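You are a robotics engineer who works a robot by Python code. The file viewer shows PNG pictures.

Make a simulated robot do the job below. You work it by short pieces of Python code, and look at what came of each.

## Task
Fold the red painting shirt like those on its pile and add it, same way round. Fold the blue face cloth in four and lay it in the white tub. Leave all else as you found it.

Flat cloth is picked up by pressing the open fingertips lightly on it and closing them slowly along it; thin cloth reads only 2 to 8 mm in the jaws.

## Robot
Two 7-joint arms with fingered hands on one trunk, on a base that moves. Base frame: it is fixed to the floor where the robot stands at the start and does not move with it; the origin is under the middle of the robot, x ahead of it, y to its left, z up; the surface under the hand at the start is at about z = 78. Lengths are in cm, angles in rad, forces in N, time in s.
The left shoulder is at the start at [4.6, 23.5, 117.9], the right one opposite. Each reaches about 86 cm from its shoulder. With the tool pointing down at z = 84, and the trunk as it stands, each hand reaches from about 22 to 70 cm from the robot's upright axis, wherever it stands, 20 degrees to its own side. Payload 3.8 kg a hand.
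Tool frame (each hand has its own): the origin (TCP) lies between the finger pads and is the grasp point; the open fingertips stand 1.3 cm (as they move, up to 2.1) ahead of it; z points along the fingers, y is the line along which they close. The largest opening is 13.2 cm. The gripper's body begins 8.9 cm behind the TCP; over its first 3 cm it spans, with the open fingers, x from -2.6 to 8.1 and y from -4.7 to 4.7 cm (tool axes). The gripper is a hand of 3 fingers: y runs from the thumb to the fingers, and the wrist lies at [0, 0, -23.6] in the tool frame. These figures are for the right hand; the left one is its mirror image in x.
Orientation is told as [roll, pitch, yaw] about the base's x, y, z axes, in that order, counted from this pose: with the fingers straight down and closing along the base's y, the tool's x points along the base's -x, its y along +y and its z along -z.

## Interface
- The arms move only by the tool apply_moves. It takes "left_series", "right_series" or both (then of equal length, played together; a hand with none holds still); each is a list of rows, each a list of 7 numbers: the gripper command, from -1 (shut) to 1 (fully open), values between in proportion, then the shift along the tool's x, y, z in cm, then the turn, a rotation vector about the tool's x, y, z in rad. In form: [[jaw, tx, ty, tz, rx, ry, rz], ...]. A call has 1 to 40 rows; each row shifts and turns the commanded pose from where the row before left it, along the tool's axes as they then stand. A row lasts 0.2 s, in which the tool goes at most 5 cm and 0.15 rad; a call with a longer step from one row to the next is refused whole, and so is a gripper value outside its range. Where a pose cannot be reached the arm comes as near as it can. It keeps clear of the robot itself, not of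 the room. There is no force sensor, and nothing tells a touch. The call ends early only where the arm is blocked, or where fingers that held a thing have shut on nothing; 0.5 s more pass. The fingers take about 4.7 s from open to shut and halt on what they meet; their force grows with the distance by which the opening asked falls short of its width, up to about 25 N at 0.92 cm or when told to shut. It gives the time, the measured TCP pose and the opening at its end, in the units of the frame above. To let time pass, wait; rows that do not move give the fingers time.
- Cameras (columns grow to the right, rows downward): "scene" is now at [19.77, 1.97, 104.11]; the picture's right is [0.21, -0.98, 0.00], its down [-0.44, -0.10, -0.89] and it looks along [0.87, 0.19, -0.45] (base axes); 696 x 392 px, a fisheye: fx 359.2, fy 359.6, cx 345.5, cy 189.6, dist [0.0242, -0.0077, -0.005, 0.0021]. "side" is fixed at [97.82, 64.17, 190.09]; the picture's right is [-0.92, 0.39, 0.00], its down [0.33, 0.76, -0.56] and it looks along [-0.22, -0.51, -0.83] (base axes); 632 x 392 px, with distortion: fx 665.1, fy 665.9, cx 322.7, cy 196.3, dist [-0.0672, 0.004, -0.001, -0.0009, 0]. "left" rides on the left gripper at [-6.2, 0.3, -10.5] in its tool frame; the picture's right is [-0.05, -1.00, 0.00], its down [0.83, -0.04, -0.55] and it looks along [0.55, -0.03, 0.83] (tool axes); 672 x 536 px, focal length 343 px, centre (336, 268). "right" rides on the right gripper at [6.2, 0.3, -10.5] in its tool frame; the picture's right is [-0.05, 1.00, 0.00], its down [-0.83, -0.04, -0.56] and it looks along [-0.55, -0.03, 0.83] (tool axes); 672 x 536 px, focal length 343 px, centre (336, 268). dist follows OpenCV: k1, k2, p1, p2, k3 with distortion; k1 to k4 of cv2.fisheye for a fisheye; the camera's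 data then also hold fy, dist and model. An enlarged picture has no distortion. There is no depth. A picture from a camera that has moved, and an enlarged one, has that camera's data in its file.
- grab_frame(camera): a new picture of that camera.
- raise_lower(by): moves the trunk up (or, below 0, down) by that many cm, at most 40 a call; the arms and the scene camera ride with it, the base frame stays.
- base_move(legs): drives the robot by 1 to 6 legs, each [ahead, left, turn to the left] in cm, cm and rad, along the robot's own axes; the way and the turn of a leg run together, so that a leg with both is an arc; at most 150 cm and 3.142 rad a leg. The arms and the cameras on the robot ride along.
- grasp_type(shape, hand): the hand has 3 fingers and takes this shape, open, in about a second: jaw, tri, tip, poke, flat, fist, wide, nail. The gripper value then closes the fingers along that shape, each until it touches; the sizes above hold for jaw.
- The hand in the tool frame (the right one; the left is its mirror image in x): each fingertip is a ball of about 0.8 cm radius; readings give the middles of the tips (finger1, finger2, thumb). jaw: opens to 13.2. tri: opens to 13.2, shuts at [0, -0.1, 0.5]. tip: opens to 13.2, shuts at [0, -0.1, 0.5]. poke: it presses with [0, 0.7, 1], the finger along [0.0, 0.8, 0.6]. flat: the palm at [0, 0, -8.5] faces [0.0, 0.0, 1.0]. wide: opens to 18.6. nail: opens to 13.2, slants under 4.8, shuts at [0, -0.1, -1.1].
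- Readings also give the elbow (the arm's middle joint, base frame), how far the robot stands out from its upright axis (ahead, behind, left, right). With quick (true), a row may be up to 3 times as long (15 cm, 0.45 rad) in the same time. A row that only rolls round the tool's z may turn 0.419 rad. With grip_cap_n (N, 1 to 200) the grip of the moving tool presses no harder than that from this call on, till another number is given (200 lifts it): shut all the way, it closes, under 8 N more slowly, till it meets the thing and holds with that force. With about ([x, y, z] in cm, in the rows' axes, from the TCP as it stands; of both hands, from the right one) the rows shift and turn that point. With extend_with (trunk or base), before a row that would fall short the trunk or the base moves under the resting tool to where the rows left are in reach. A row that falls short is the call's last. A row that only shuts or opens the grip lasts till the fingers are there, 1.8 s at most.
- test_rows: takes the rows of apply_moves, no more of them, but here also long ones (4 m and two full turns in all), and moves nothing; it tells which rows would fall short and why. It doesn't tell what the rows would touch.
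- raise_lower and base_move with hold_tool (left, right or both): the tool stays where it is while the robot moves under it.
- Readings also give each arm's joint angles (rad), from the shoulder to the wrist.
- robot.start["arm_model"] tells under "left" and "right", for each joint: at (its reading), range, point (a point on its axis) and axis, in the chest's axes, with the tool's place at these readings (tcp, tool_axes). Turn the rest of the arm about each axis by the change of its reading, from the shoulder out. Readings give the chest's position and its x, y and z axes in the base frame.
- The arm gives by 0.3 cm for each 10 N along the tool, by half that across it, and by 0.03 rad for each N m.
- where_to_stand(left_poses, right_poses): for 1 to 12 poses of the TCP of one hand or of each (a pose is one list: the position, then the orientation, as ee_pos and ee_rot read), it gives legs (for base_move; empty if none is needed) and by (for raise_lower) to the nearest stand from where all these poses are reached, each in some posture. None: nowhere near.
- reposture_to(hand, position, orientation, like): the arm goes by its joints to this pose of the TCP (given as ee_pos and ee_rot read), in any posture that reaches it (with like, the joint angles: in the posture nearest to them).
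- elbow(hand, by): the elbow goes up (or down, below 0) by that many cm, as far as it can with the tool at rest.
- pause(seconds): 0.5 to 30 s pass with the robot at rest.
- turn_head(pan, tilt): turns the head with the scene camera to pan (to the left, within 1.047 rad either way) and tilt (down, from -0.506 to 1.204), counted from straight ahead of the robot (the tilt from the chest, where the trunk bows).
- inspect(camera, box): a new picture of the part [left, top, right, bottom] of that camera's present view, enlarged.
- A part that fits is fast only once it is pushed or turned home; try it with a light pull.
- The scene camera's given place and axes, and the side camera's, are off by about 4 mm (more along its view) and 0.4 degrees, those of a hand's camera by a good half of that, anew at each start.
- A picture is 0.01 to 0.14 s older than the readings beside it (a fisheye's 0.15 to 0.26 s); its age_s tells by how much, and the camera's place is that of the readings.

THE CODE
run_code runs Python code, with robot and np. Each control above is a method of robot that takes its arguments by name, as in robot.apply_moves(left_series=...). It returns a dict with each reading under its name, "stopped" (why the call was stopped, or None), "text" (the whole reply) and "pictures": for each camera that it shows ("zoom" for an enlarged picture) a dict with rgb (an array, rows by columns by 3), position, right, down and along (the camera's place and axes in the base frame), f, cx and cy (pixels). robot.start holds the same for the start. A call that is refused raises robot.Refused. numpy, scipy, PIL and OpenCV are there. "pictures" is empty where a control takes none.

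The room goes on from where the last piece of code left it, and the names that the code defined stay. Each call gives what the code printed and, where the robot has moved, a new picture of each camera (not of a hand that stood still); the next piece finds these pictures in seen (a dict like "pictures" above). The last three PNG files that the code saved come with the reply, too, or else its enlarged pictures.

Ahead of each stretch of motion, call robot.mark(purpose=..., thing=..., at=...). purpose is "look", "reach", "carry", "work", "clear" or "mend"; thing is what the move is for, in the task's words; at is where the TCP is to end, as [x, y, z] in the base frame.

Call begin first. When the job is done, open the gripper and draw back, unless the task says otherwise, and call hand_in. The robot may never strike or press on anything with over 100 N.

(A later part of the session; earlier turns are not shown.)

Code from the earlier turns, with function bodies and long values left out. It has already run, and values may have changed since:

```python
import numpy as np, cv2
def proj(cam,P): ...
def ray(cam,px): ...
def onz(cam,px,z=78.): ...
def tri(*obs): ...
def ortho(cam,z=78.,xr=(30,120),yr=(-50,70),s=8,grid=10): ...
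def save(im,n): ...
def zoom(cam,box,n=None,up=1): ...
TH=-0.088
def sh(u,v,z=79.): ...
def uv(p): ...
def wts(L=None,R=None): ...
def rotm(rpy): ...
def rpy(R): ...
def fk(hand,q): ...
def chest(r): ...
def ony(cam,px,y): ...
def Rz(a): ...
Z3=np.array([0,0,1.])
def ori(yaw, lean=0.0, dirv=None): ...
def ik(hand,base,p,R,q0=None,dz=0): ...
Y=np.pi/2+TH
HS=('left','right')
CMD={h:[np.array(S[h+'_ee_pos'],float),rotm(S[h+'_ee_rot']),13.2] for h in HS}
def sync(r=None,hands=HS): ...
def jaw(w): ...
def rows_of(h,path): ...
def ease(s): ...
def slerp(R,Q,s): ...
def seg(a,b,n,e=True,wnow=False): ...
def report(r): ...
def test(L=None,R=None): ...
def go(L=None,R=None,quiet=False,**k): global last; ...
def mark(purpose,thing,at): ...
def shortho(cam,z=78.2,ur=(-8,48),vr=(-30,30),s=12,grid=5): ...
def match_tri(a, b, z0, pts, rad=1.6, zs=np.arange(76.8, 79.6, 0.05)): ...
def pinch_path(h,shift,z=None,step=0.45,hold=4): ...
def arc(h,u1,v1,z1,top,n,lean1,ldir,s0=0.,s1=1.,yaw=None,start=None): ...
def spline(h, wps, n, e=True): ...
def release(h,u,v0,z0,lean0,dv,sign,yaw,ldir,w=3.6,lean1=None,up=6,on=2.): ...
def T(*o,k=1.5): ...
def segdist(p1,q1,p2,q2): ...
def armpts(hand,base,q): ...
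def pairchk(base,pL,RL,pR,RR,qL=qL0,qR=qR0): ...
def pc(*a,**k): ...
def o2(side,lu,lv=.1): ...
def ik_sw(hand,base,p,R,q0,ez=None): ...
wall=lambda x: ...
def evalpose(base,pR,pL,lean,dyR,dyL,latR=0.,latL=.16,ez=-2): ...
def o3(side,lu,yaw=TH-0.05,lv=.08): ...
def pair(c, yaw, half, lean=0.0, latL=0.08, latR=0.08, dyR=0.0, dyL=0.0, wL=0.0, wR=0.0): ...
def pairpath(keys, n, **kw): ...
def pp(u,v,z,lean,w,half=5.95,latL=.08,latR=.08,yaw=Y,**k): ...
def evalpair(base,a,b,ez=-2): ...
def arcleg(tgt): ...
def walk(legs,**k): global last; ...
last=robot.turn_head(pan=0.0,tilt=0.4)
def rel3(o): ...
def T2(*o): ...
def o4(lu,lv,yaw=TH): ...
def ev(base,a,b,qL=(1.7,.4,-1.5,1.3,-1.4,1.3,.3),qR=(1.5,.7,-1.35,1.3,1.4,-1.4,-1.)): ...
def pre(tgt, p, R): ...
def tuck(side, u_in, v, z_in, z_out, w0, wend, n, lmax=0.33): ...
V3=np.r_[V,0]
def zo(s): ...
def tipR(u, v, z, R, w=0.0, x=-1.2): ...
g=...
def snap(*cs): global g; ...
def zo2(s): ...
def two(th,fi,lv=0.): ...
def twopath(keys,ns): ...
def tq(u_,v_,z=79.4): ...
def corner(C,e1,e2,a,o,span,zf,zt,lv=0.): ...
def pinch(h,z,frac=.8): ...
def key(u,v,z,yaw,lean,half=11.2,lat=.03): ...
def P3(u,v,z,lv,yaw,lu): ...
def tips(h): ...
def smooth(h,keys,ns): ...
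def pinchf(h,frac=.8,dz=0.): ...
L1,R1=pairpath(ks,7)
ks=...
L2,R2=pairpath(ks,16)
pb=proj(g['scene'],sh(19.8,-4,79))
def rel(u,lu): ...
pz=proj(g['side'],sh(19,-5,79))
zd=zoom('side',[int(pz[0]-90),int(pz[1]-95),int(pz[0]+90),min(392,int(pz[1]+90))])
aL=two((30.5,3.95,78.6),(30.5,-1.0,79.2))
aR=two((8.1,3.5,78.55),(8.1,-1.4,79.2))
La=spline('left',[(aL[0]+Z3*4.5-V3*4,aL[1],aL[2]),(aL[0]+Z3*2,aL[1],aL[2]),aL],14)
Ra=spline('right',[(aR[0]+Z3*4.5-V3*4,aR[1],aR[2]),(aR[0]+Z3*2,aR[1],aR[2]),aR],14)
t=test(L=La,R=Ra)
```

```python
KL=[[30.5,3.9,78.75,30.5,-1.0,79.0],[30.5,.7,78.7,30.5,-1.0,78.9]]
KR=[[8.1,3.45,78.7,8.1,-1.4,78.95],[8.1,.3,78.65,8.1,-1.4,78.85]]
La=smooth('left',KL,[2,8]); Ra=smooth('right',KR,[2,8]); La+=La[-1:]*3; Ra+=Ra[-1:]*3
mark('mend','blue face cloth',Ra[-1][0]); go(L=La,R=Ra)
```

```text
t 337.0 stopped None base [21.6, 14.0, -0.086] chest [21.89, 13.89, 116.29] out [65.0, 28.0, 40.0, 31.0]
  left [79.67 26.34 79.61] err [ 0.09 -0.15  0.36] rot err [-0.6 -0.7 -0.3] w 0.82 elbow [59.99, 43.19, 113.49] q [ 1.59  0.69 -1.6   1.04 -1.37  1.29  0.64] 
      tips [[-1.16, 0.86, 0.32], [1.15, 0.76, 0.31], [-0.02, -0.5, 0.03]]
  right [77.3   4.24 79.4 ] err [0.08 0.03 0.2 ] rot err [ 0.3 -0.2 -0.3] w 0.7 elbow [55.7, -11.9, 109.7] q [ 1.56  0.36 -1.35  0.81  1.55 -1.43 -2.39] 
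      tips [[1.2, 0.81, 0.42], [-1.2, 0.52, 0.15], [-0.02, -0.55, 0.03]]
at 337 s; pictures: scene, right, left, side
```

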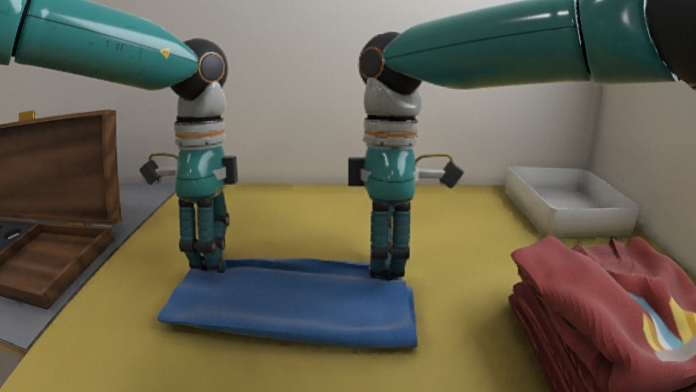

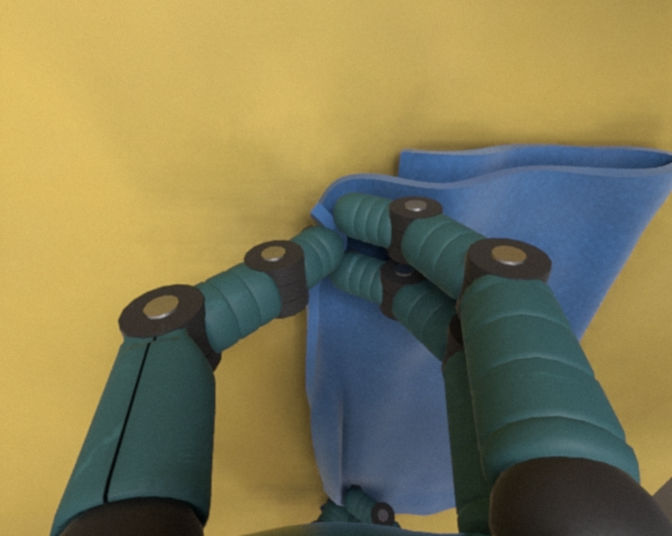

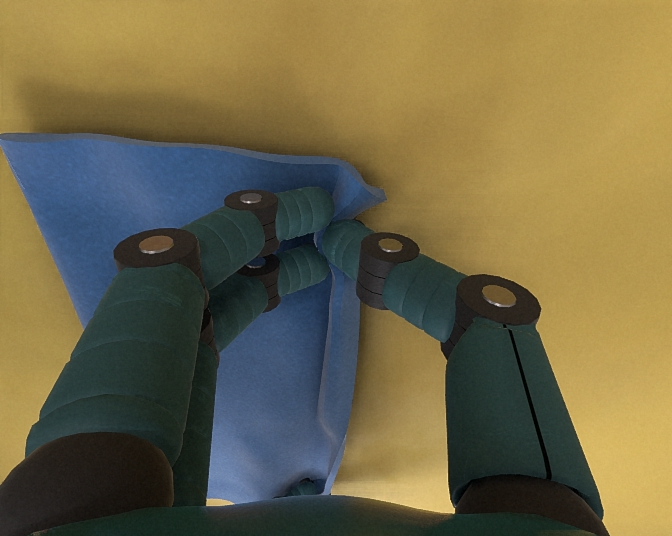

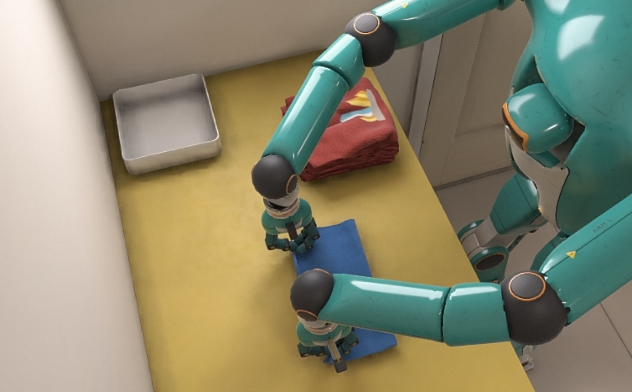

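```python
La=spline('left',[P3(30.5,-2,83.5,.1,0,.02),P3(30.4,-7.5,88,.05,0,.02),P3(30.3,-13,89.2,0,0,.02),P3(30.2,-17.3,87.6,-.05,0,.02)],15)
Ra=spline('right',[P3(8.1,-2.4,83.5,.1,0,-.02),P3(8.0,-8,88,.05,0,-.02),P3(7.9,-13.6,89.2,0,0,-.02),P3(7.8,-18,87.6,-.05,0,-.02)],15)
t=test(L=La,R=Ra)
if 'every row' in t['text']:
    mark('mend','blue face cloth',Ra[-1][0]); go(L=La,R=Ra)
snap(); save(np.hstack([shortho(g['left'],78.4,(18,38),(-22,2),26,grid=2),shortho(g['right'],78.4,(0,20),(-22,2),26,grid=2)]),'a.png')
```

```text
every row is in reach
left fingertips at the last pose, as now bent (base frame): [[61.7, 28.9, 87.3], [61.5, 26.5, 87.3], [62.9, 27.6, 87.7]]
right fingertips at the last pose, as now bent (base frame): [[59.0, 4.3, 87.2], [59.5, 6.7, 87.4], [60.4, 5.4, 87.6]]
t 340.6 stopped None base [21.6, 14.0, -0.086] chest [22.01, 13.88, 116.24] out [45.0, 28.0, 51.0, 41.0]
  left [62.34 27.69 87.63] err [-0.08 -0.01  0.03] rot err [ 0.1 -0.1  0.1] w 0.82 elbow [54.79, 55.39, 122.11] q [ 1.74  1.17 -1.65  2.16 -1.66  1.17  1.38] 
      tips [[-1.27, 0.78, 0.28], [1.23, 0.68, 0.27], [-0.02, -0.5, 0.03]]
  right [59.89  5.47 87.7 ] err [0.13 0.02 0.1 ] rot err [-0.   0.6 -0.1] w 0.23 elbow [53.41, -24.1, 114.71] q [ 1.58  0.78 -1.35  2.01  1.41 -1.45 -1.56] 
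      tips [[1.2, 0.81, 0.42], [-1.21, -0.27, 0.03], [-0.05, -0.33, -0.04]]
at 341 s; pictures: scene, right, left, side, a.png
```

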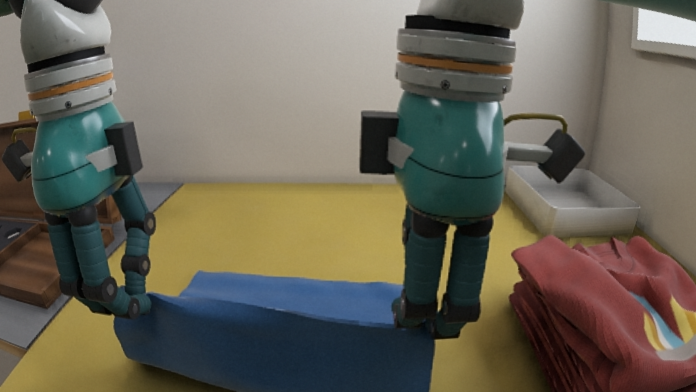

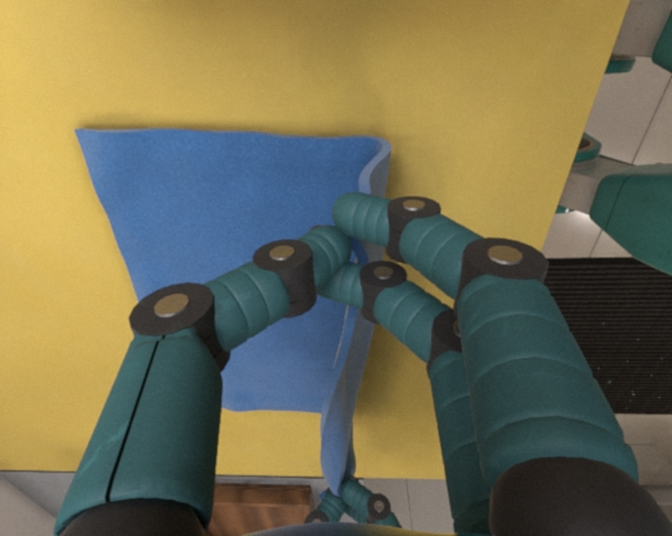

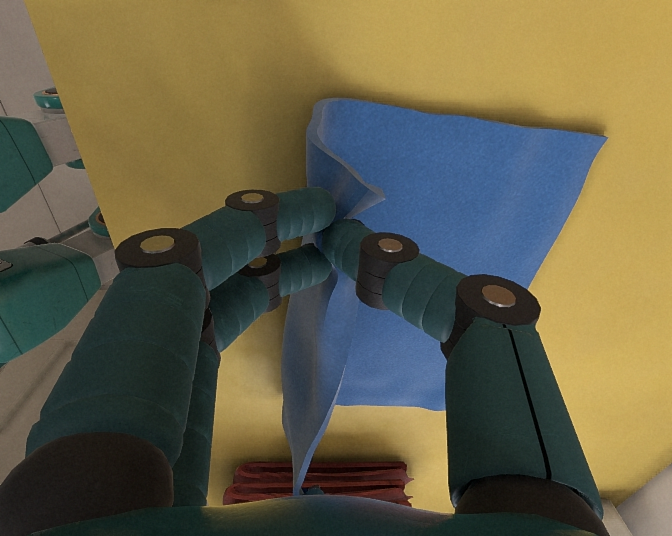

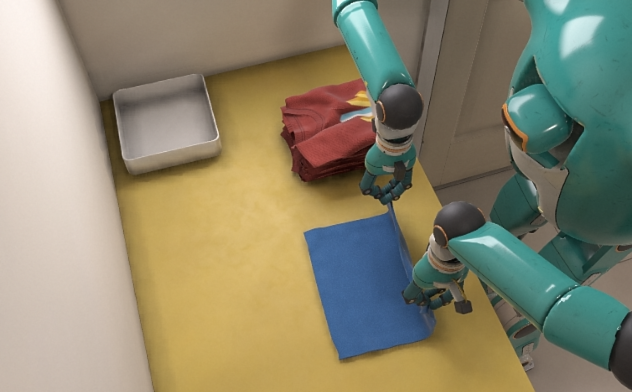

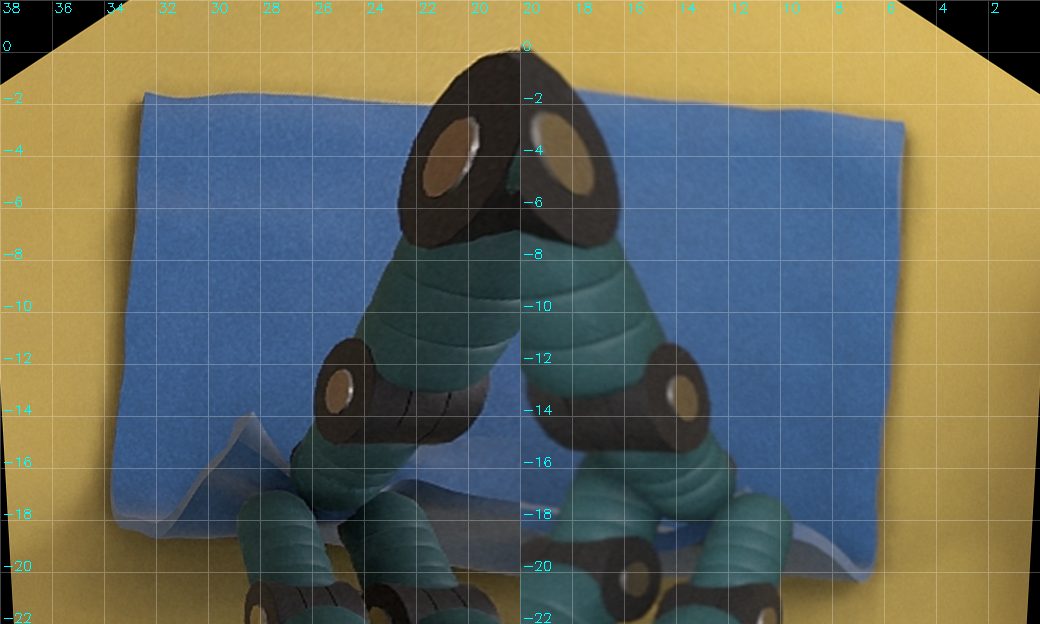

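```python
La=spline('left',[P3(30.0,-13.3,87.2,.03,0,.02),P3(29.8,-9.3,85.2,.1,-.03,.02),P3(29.6,-5.8,82.9,.2,-.05,.02),P3(29.5,-3.7,81.4,.25,-.05,.02),P3(29.5,-3.8,80.6,.25,-.05,.02)],18)
Ra=spline('right',[P3(7.7,-13.9,87.3,.03,0,-.02),P3(7.5,-9.7,85.3,.1,-.03,-.02),P3(7.3,-6.0,83,.2,-.05,-.02),P3(7.2,-3.9,81.4,.25,-.05,-.02),P3(7.2,-3.9,80.6,.25,-.05,-.02)],18)
t=test(L=La,R=Ra)
if 'every row' in t['text']:
    mark('work','blue face cloth',Ra[-1][0]); go(L=La,R=Ra)
snap(); save(np.hstack([shortho(g['left'],78.7,(18,38),(-20,2),26,grid=2),shortho(g['right'],78.7,(0,20),(-20,2),26,grid=2)]),'a.png')
```

```text
every row is in reach
left fingertips at the last pose, as now bent (base frame): [[75.2, 27.0, 80.5], [74.9, 24.7, 80.6], [76.3, 25.7, 80.5]]
right fingertips at the last pose, as now bent (base frame): [[72.8, 2.6, 80.4], [74.3, 4.8, 80.5], [74.1, 3.6, 80.6]]
t 348.9 stopped None base [21.6, 14.0, -0.086] chest [22.01, 13.89, 116.24] out [64.0, 28.0, 40.0, 32.0]
  left [75.81 25.83 80.65] err [0.   0.01 0.05] rot err [-0.3  0.2  0.3] w 0.78 elbow [59.99, 43.72, 113.79] q [ 1.6   0.71 -1.58  1.09 -1.28  1.39  0.61] 
      tips [[-1.27, 0.78, 0.28], [1.23, 0.68, 0.27], [-0.02, -0.5, 0.03]]
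  right [73.89  3.69 80.61] err [0.14 0.08 0.01] rot err [-0.1 -0.3  0.1] w 0.16 elbow [55.59, -13.91, 109.81] q [ 1.54  0.42 -1.32  0.9   1.63 -1.53 -2.32] 
      tips [[1.22, 0.72, 0.36], [-1.21, -0.27, 0.03], [0.01, -0.18, 0.05]]
at 349 s; pictures: scene, right, left, side, a.png
```

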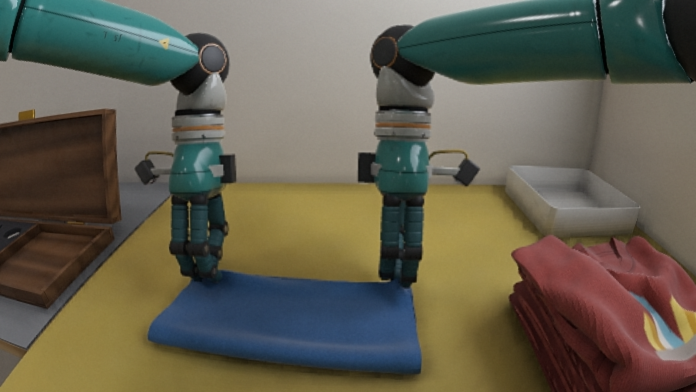

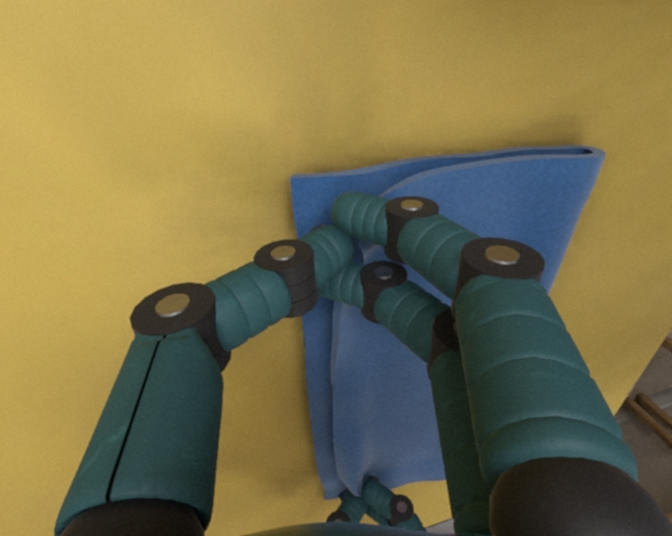

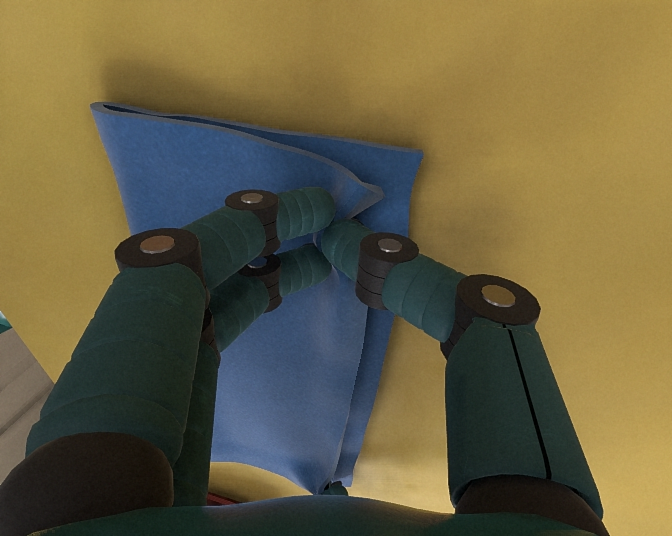

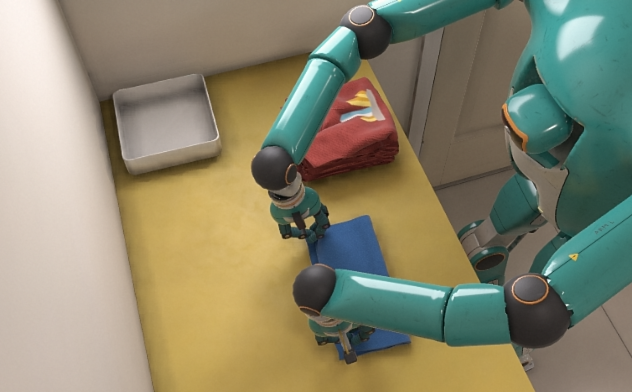

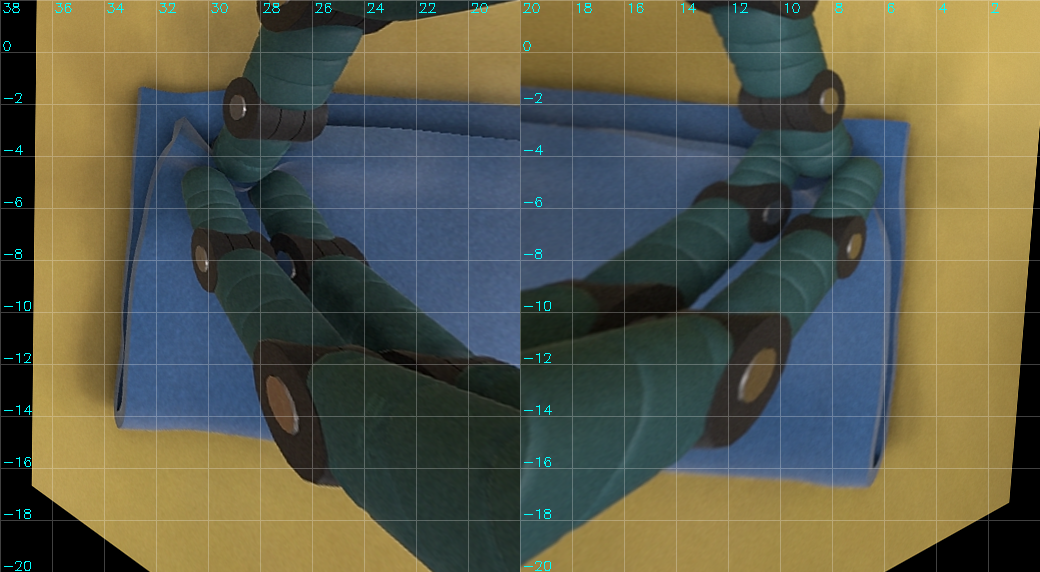

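```python
def PW(u,v,z,lv,yaw,lu,w): return (sh(u,v,z),o4(lu,lv,Y+yaw),w)
La=seg(tuple(CMD['left']),PW(29.5,-3.5,80.7,.25,-.05,.02,0.),3); Ra=seg(tuple(CMD['right']),PW(7.1,-3.2,80.7,.25,-.05,-.02,0.),3)
La+=seg(La[-1],PW(29.5,-3.0,81.3,.2,-.05,.02,3.0),6,e=False); Ra+=seg(Ra[-1],PW(7.1,-2.7,81.3,.2,-.05,-.02,3.0),6,e=False)
sv={h:list(CMD[h]) for h in HS}; CMD['left']=list(La[-1]); CMD['right']=list(Ra[-1])
La+=spline('left',[PW(30,-3.3,84.5,.12,-.25,.03,3.8),(sh(31.2,-7.5,85.5),o4(.1,0,TH-.07),4.8)],16)
Ra+=spline('right',[PW(6.3,-3,85,.12,-.25,-.03,3.8),(sh(-3,-4,95),o4(-.05,0,TH+.8),4.5),(sh(-14,-5,97),o4(-.15,0,TH),5.0)],16)
CMD.update(sv)
t=test(L=La,R=Ra)
if 'every row' in t['text']:
    mark('clear','blue face cloth',La[-1][0]); go(L=La,R=Ra)
    e=np.array(last['right_elbow']); print('gap',e[1]-7.5-wall(e[0]))
snap(); pb=proj(g['scene'],sh(19.8,-8,79)); zsb=zoom('scene',[int(pb[0]-160),int(pb[1]-90),int(pb[0]+160),min(392,int(pb[1]+70))],'b.png',1.4)
save(np.hstack([shortho(g['left'],78.7,(18,38),(-20,2),26,grid=2),shortho(g['scene'],78.7,(0,20),(-20,2),26,grid=2)]),'a.png')
```

```text
every row is in reach
left fingertips at the last pose, as now bent (base frame): [[73.6, 28.3, 85.2], [71.2, 28.6, 85.2], [72.2, 27.3, 85.6]]
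right fingertips at the last pose, as now bent (base frame): [[69.8, -16.5, 96.7], [72.1, -17.8, 97.0], [70.9, -17.6, 97.0]]
t 358.3 stopped None base [21.6, 14.0, -0.086] chest [21.99, 13.89, 116.29] out [58.0, 28.0, 50.0, 54.0]
  left [72.29 27.78 85.58] err [ 0.02 -0.06  0.08] rot err [-0.2 -0.2 -0.2] w 4.68 elbow [56.18, 53.7, 117.91] q [ 1.59  1.06 -1.51  1.71 -1.5   1.18 -0.68] 
      tips [[-1.18, 3.13, 0.59], [1.18, 3.07, 0.44], [-0.02, -3.33, 0.39]]
  right [ 70.91 -17.39  97.04] err [0.12 0.02 0.04] rot err [-0.1  0.  -0.4] w 4.95 elbow [44.41, -35.31, 120.31] q [ 1.56  1.25 -1.2   1.59  1.78 -1.47 -0.89] 
      tips [[1.21, 3.21, 0.48], [-1.26, 3.2, 0.48], [0.02, -3.32, 0.31]]
gap 0.6760299999999972
at 358 s; pictures: scene, right, left, side, b.png, a.png
```

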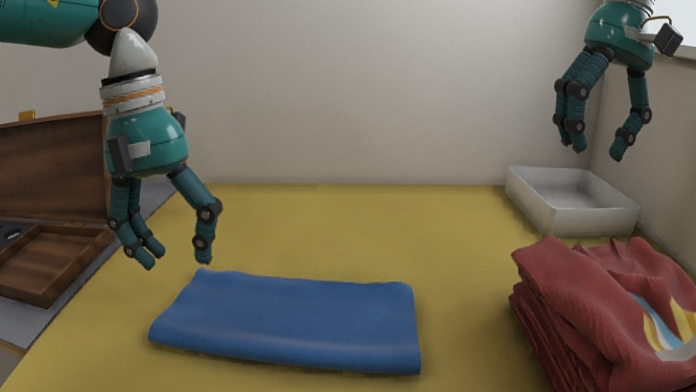

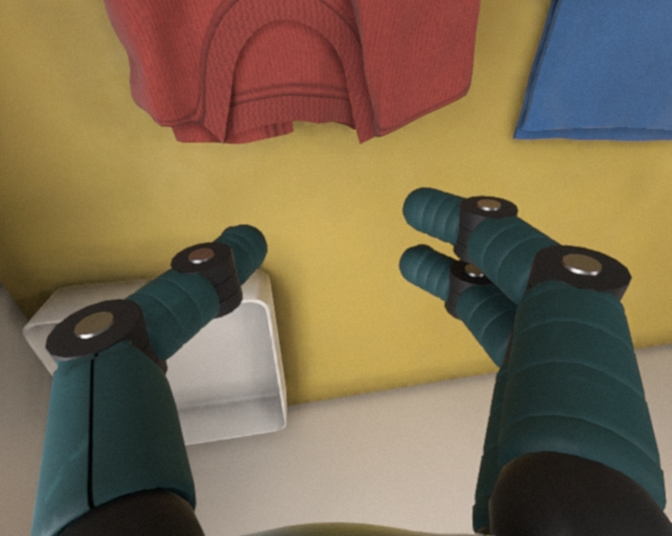

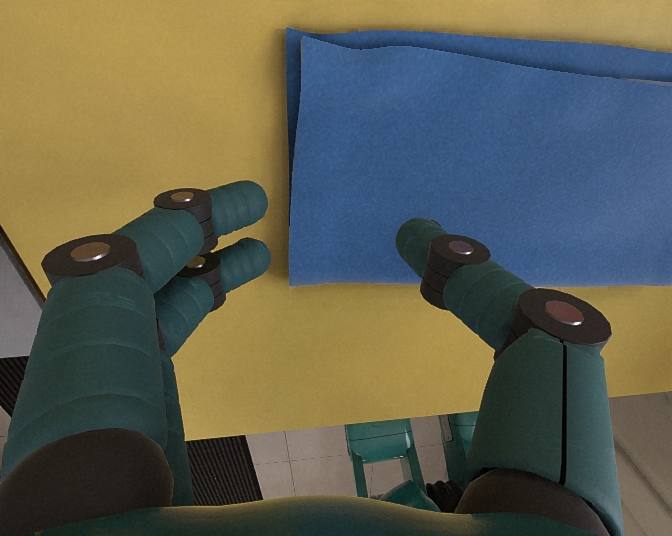

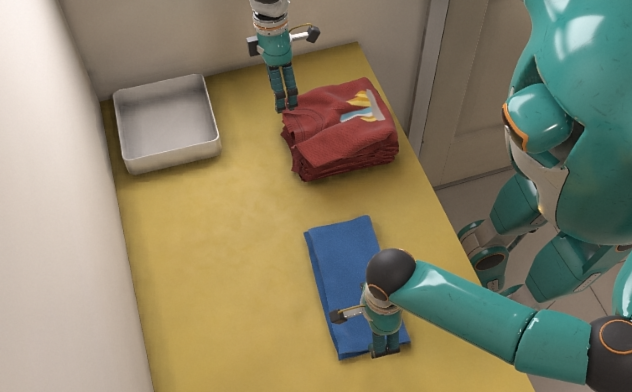

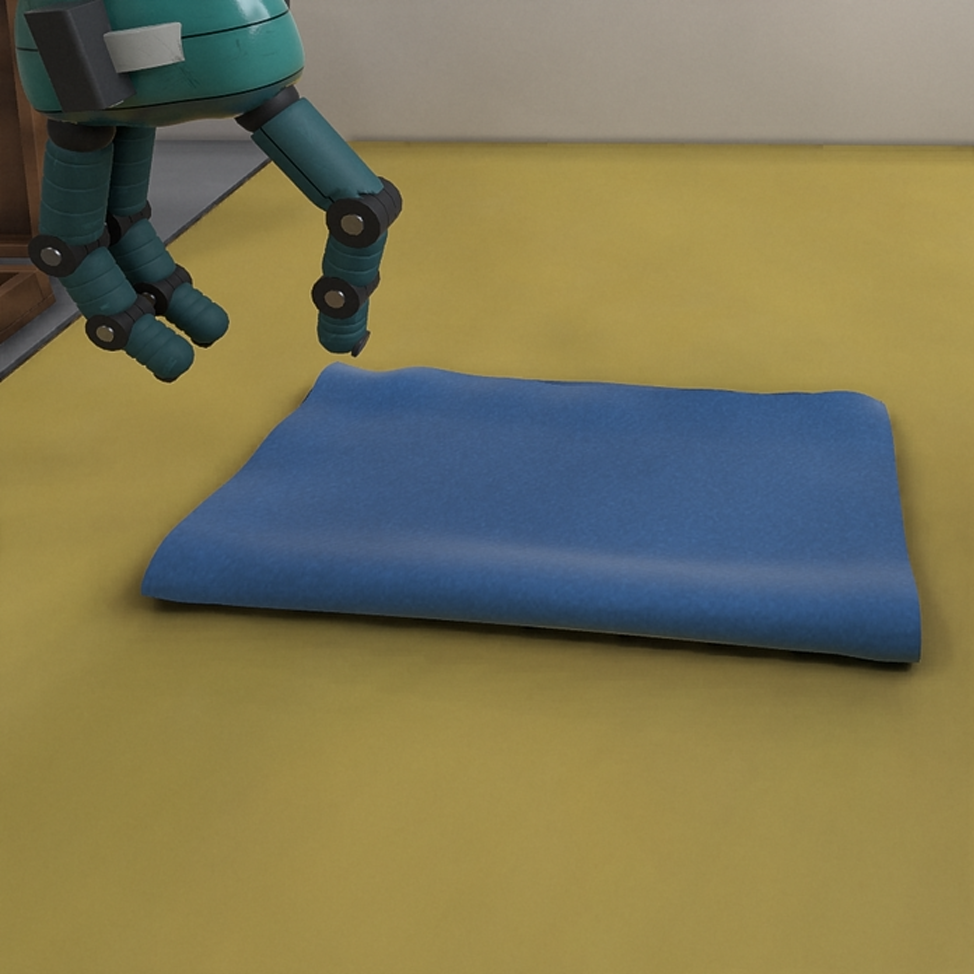

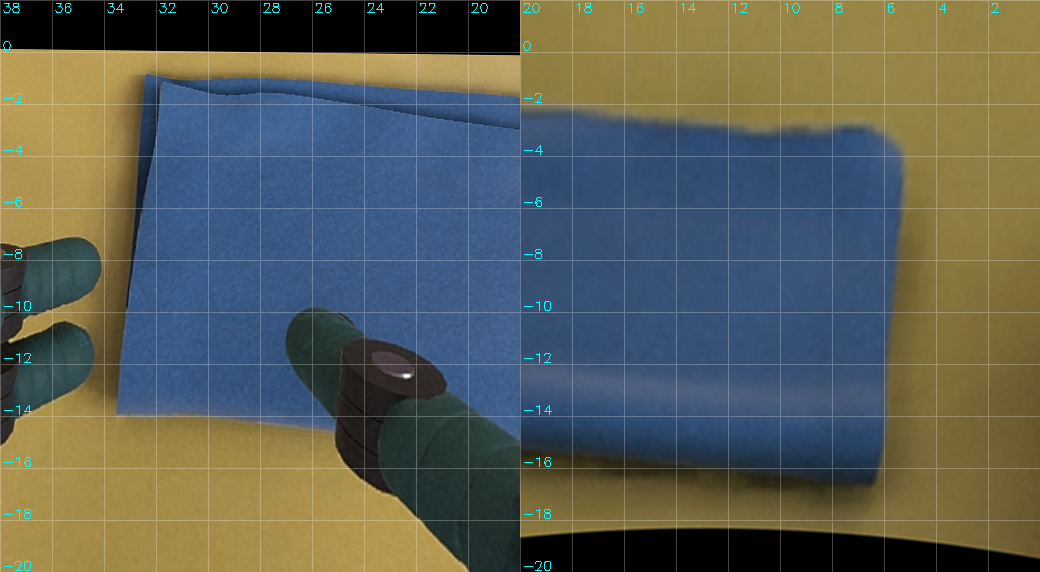

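```python
ax=np.array([.997,.08]); m=np.array([33.0,-7.5])
f_=m+1.35*ax; t_=m-3.7*ax
aL=two((*t_,79.3),(*f_,78.72))
La=spline('left',[(aL[0]+Z3*2.2,aL[1],aL[2]),aL],8)
t=test(L=La)
if 'every row' in t['text']:
    mark('reach','blue face cloth',aL[0]); go(L=La)
```

```text
every row is in reach
left fingertips at the last pose, as now bent (base frame): [[73.9, 31.2, 78.5], [71.6, 31.6, 78.6], [71.7, 25.2, 79.5]]
t 360.4 stopped None base [21.6, 14.01, -0.086] chest [21.92, 13.88, 116.26] out [58.0, 28.0, 50.0, 54.0]
  left [72.26 28.53 79.75] err [0.02 0.01 0.29] rot err [-0.3 -0.3  0.4] w 3.35 elbow [56.39, 53.29, 114.99] q [ 1.51  1.02 -1.56  1.63 -1.55  1.08 -0.73] 
      tips [[-1.17, 2.43, 0.58], [1.2, 2.38, 0.54], [-0.01, -2.76, 0.46]]
  right [ 70.87 -17.37  97.05] err [0.08 0.04 0.05] rot err [-0.3 -0.2 -0.3] w 4.95 elbow [44.4, -35.21, 120.29] q [ 1.57  1.25 -1.2   1.59  1.78 -1.47 -0.89] 
      tips [[1.21, 3.21, 0.48], [-1.26, 3.2, 0.48], [0.02, -3.32, 0.31]]
at 360 s; pictures: scene, left, side
```

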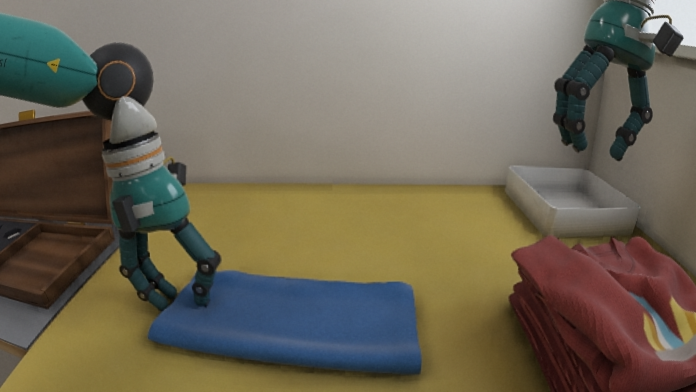

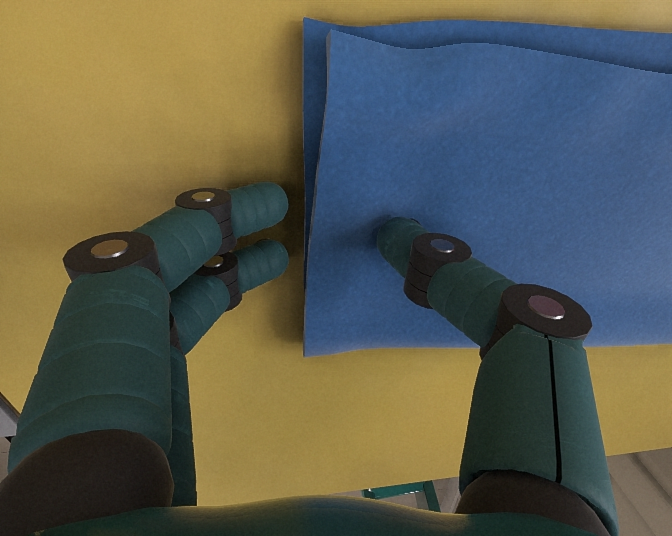

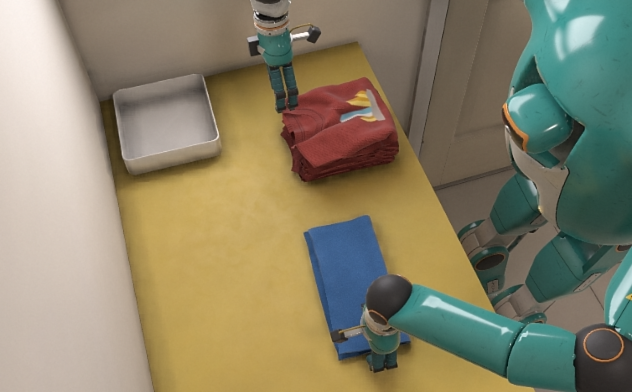

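```python
f2=t_+1.7*ax
La=smooth('left',[[*t_,79.2,*(f_-.5*ax),78.72],[*t_,79.1,*f2,78.72]],[2,8]); La+=La[-1:]*3
La=[(a,b,max(c,0.)) for a,b,c in La]; La[-4:]=[(a,b,0.) for a,b,c in La[-4:]]
mark('work','blue face cloth',La[-1][0]); go(L=La)
snap(); zoom('scene',[130,250,280,360],'a.png',1.2)
```

```text
t 363.4 stopped None base [21.6, 14.0, -0.086] chest [21.93, 13.89, 116.24] out [58.0, 28.0, 50.0, 54.0]
  left [72.08 26.87 79.73] err [ 0.11 -0.05  0.38] rot err [-0.2  0.   0.5] w 1.13 elbow [55.99, 53.89, 114.1] q [ 1.47  1.03 -1.51  1.62 -1.48  1.03 -0.79] 
      tips [[-1.2, 0.74, 0.22], [1.19, 0.81, 0.32], [-0.02, -0.81, 0.08]]
  right [ 70.88 -17.36  97.05] err [0.09 0.05 0.05] rot err [-0.3 -0.2 -0.3] w 4.95 elbow [44.4, -35.21, 120.29] q [ 1.57  1.25 -1.2   1.59  1.78 -1.47 -0.88] 
      tips [[1.21, 3.21, 0.48], [-1.26, 3.2, 0.48], [0.02, -3.32, 0.31]]
at 363 s; pictures: scene, left, side, a.png
```

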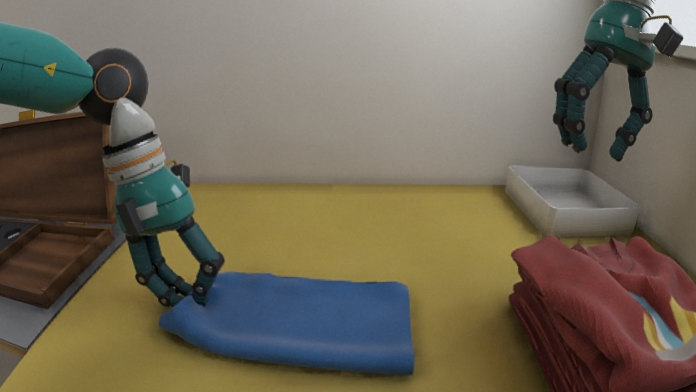

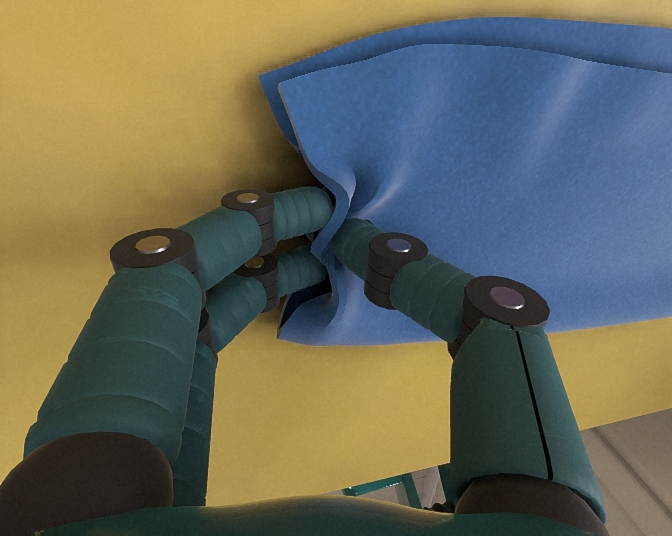

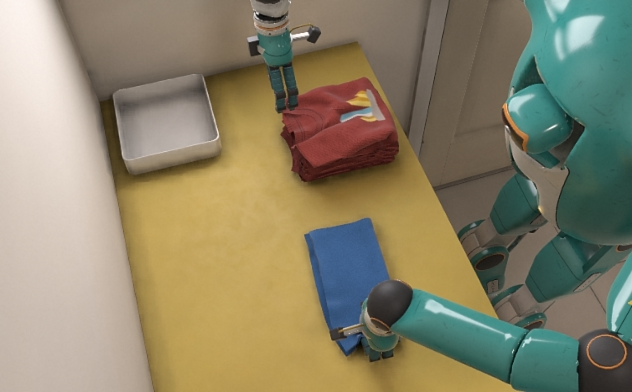

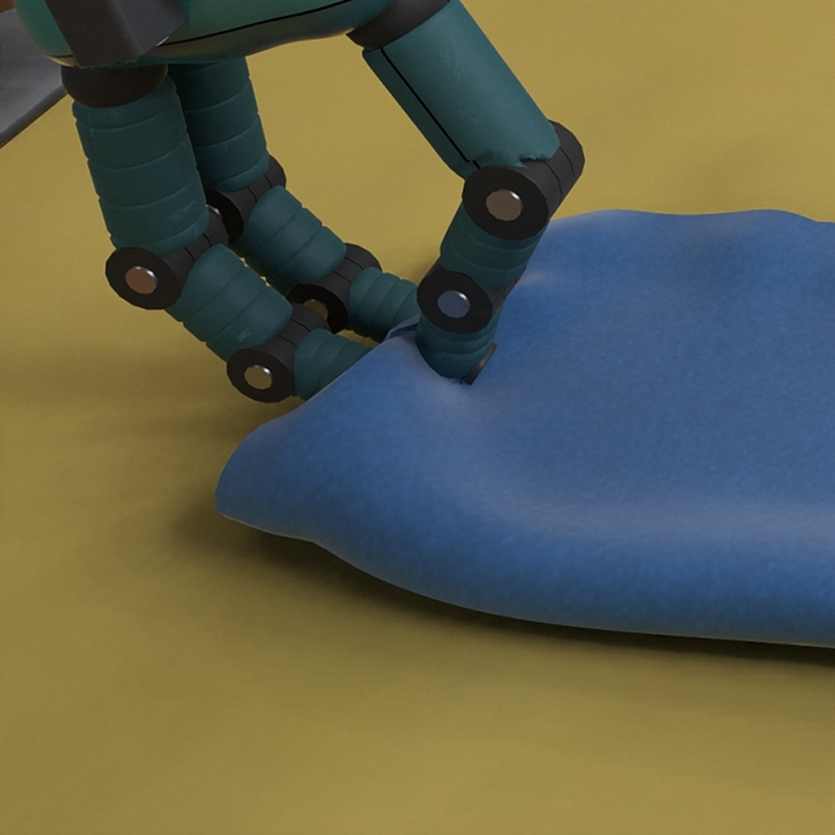

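```python
def PF(u,z,lu,w=0.): return (sh(u,-7.5+(u-33)*.08,z),o4(lu,0,TH-.08),w)
La=spline('left',[PF(29.8,82.5,.15),PF(28.3,85.3,.08),PF(25,88.3,0)],9)
mark('work','blue face cloth',La[-1][0]); go(L=La)
snap(); pz=proj(g['side'],sh(22,-8,82)); zd=zoom('side',[int(pz[0]-80),int(pz[1]-95),int(pz[0]+80),min(392,int(pz[1]+80))],'a.png',1.3)
```

```text
t 365.6 stopped None base [21.6, 14.0, -0.086] chest [21.93, 13.89, 116.3] out [57.0, 28.0, 44.0, 54.0]
  left [71.04 21.64 88.39] err [-0.05 -0.08  0.09] rot err [-0.5 -0.1  0.2] w 0.97 elbow [58.81, 48.01, 119.79] q [ 1.73  0.89 -1.54  1.69 -1.51  1.29 -0.5 ] 
      tips [[-1.2, 0.8, 0.38], [1.19, 0.81, 0.32], [-0.02, -0.81, 0.08]]
  right [ 70.91 -17.36  97.06] err [0.12 0.05 0.06] rot err [-0.3 -0.2 -0.3] w 4.95 elbow [44.4, -35.21, 120.29] q [ 1.56  1.25 -1.21  1.59  1.78 -1.47 -0.89] 
      tips [[1.21, 3.21, 0.48], [-1.26, 3.2, 0.48], [0.02, -3.32, 0.31]]
at 366 s; pictures: scene, left, side, a.png
```

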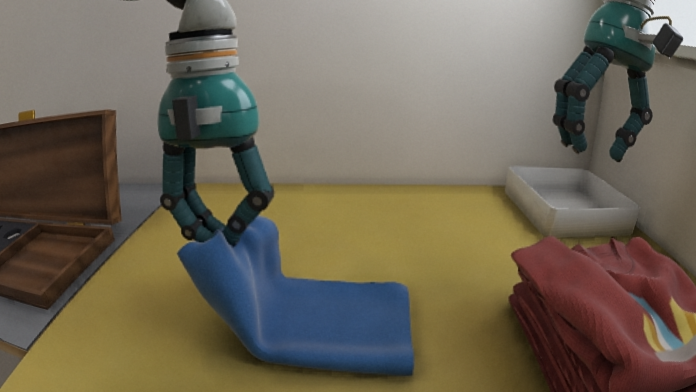

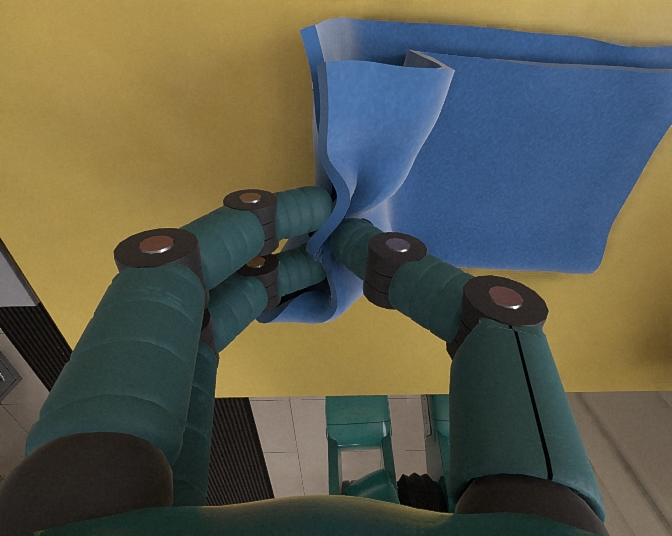

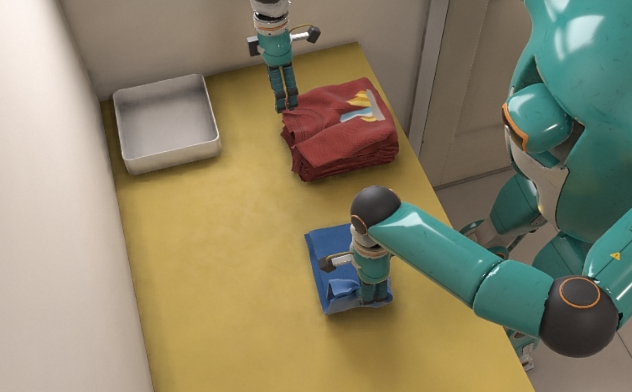

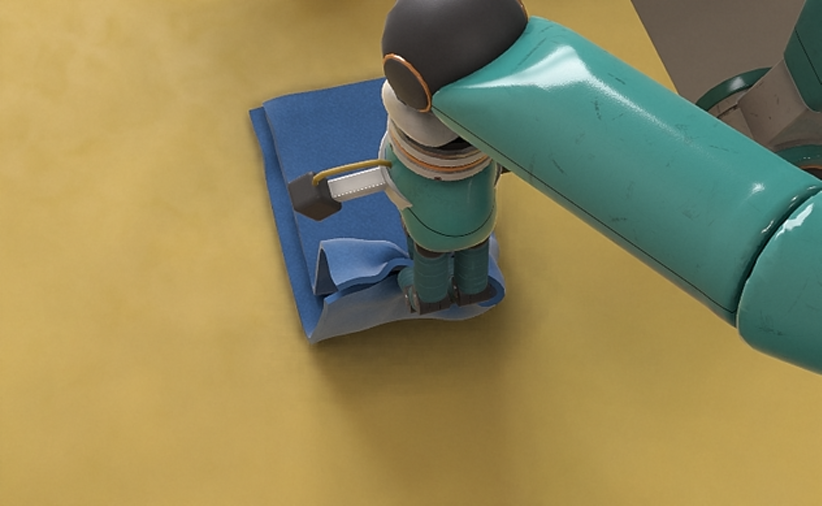

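```python
La=spline('left',[PF(20,89.5,-.08),PF(14.8,88,-.18),PF(10.8,85,-.3),PF(8.6,82.3,-.38)],15)
t=test(L=La)
if 'every row' in t['text']:
    mark('work','blue face cloth',La[-1][0]); go(L=La)
snap(); pb=proj(g['scene'],sh(13,-9,80)); zsb=zoom('scene',[int(pb[0]-110),int(pb[1]-80),int(pb[0]+110),min(392,int(pb[1]+70))],'b.png',1.3)
pz=proj(g['side'],sh(13,-9,80)); zd=zoom('side',[int(pz[0]-65),int(pz[1]-60),int(pz[0]+65),min(392,int(pz[1]+60))],'c.png',1.3)
save(shortho(g['left'],79.3,(0,24),(-20,2),30,grid=2),'a.png')
```

```text
every row is in reach
left fingertips at the last pose, as now bent (base frame): [[69.7, 6.1, 82.3], [67.3, 6.5, 82.4], [68.2, 4.7, 82.0]]
t 369.1 stopped None base [21.6, 14.0, -0.086] chest [21.93, 13.89, 116.3] out [57.0, 28.0, 32.0, 54.0]
  left [68.34  5.42 82.45] err [-0.   -0.08  0.15] rot err [-0.  -0.4  0.1] w 0.74 elbow [57.5, 23.11, 114.3] q [ 1.8   0.09 -1.67  0.97 -1.53  1.57 -0.4 ] 
      tips [[-1.2, 0.8, 0.38], [1.27, 0.85, 0.4], [0.01, -0.65, 0.08]]
  right [ 70.92 -17.36  97.06] err [0.13 0.05 0.06] rot err [-0.3 -0.2 -0.3] w 4.95 elbow [44.4, -35.21, 120.29] q [ 1.56  1.25 -1.21  1.59  1.78 -1.47 -0.89] 
      tips [[1.21, 3.21, 0.48], [-1.26, 3.2, 0.48], [0.02, -3.32, 0.31]]
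at 369 s; pictures: scene, left, side, b.png, c.png, a.png
```

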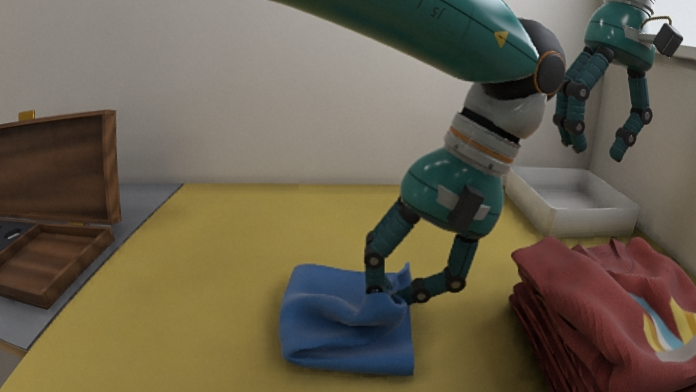

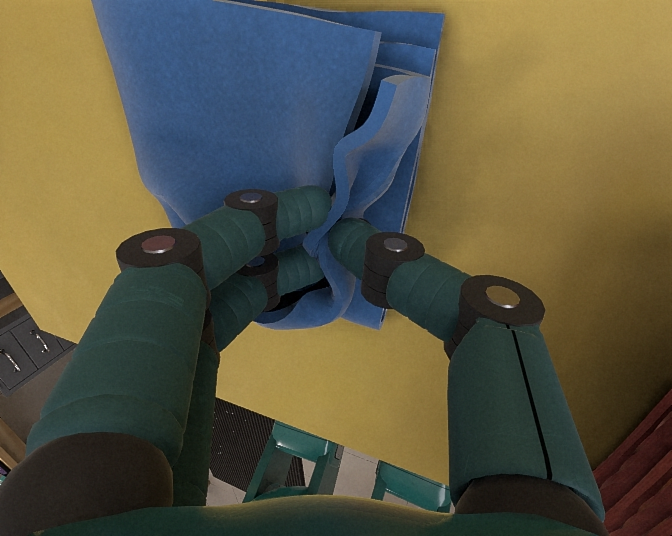

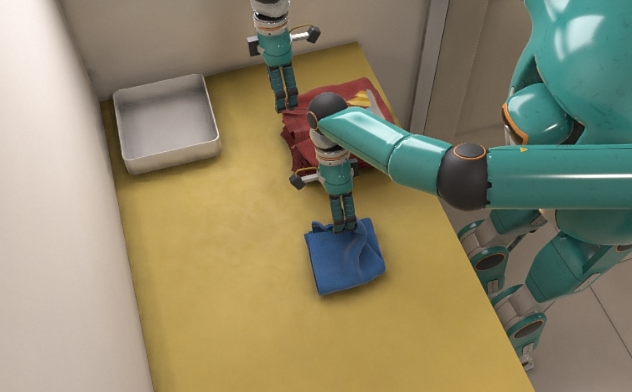

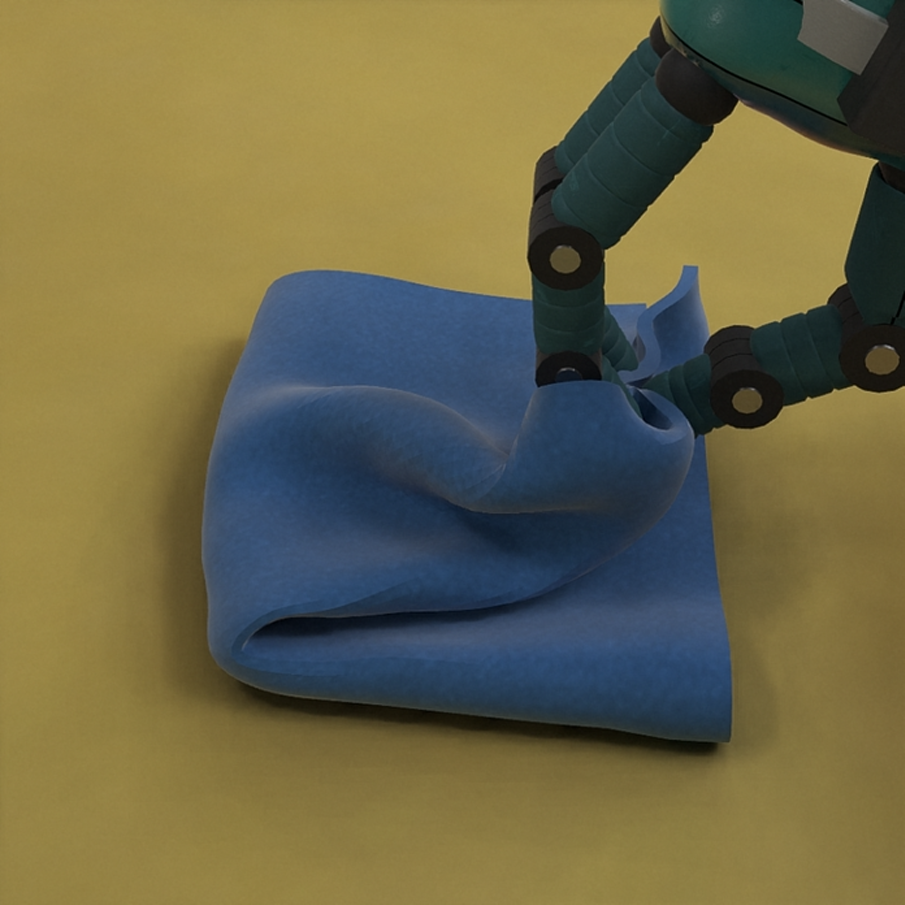

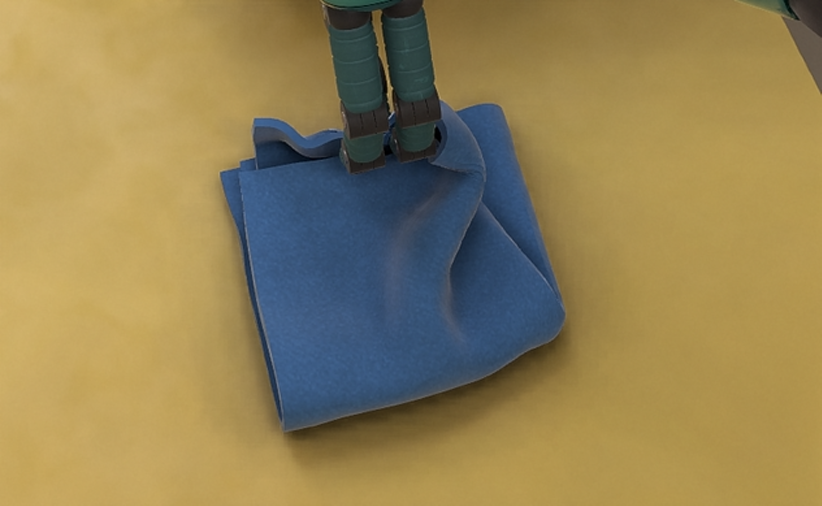

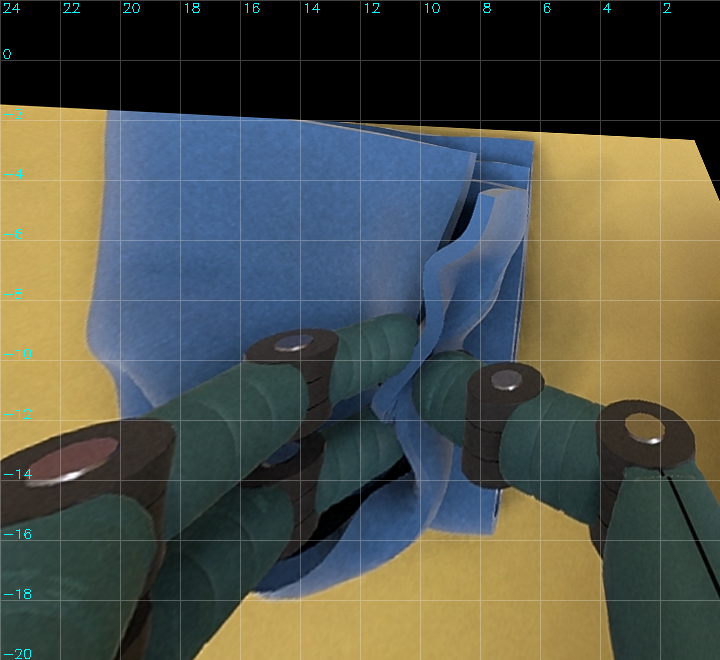

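```python
g=snap()
print({k:(last[k] if k in last else None) for k in last if k not in ('pictures','text')})
```

```text
{'stopped': None, 't': 369.1, 'left_ee_pos': [68.34, 5.42, 82.45], 'left_ee_rot': [0.379, 0.026, -0.161], 'left_grip_width': 0.74, 'left_shape': 'jaw', 'left_fingertips': [[-1.2, 0.8, 0.38], [1.27, 0.85, 0.4], [0.01, -0.65, 0.08]], 'left_joint angles': [1.803, 0.087, -1.674, 0.967, -1.532, 1.571, -0.401], 'left_elbow': [57.5, 23.11, 114.3], 'right_ee_pos': [70.92, -17.36, 97.06], 'right_ee_rot': [0.147, -0.002, -0.091], 'right_grip_width': 4.95, 'right_shape': 'jaw', 'right_fingertips': [[1.21, 3.21, 0.48], [-1.26, 3.2, 0.48], [0.02, -3.32, 0.31]], 'right_joint angles': [1.564, 1.25, -1.206, 1.588, 1.78, -1.47, -0.885], 'right_elbow': [44.4, -35.21, 120.29], "left joints allow a turn about the tool's z of": [2.443, -3.316], 'trunk travel left (down, up)': [-45.7, 2.4], 'robot x, y, heading': [21.6, 14.0, -0.086], 'stands out': [57.0, 28.0, 32.0, 54.0], 'chest position': [21.93, 13.89, 116.3], 'chest axes': [[0.9694, -0.0862, -0.23], [0.0886, 0.9961, -0.0001], [0.2291, -0.0203, 0.9732]], 'head pan, tilt': [0.0, 0.398]}
at 369 s; pictures: none, as the robot has not moved
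```

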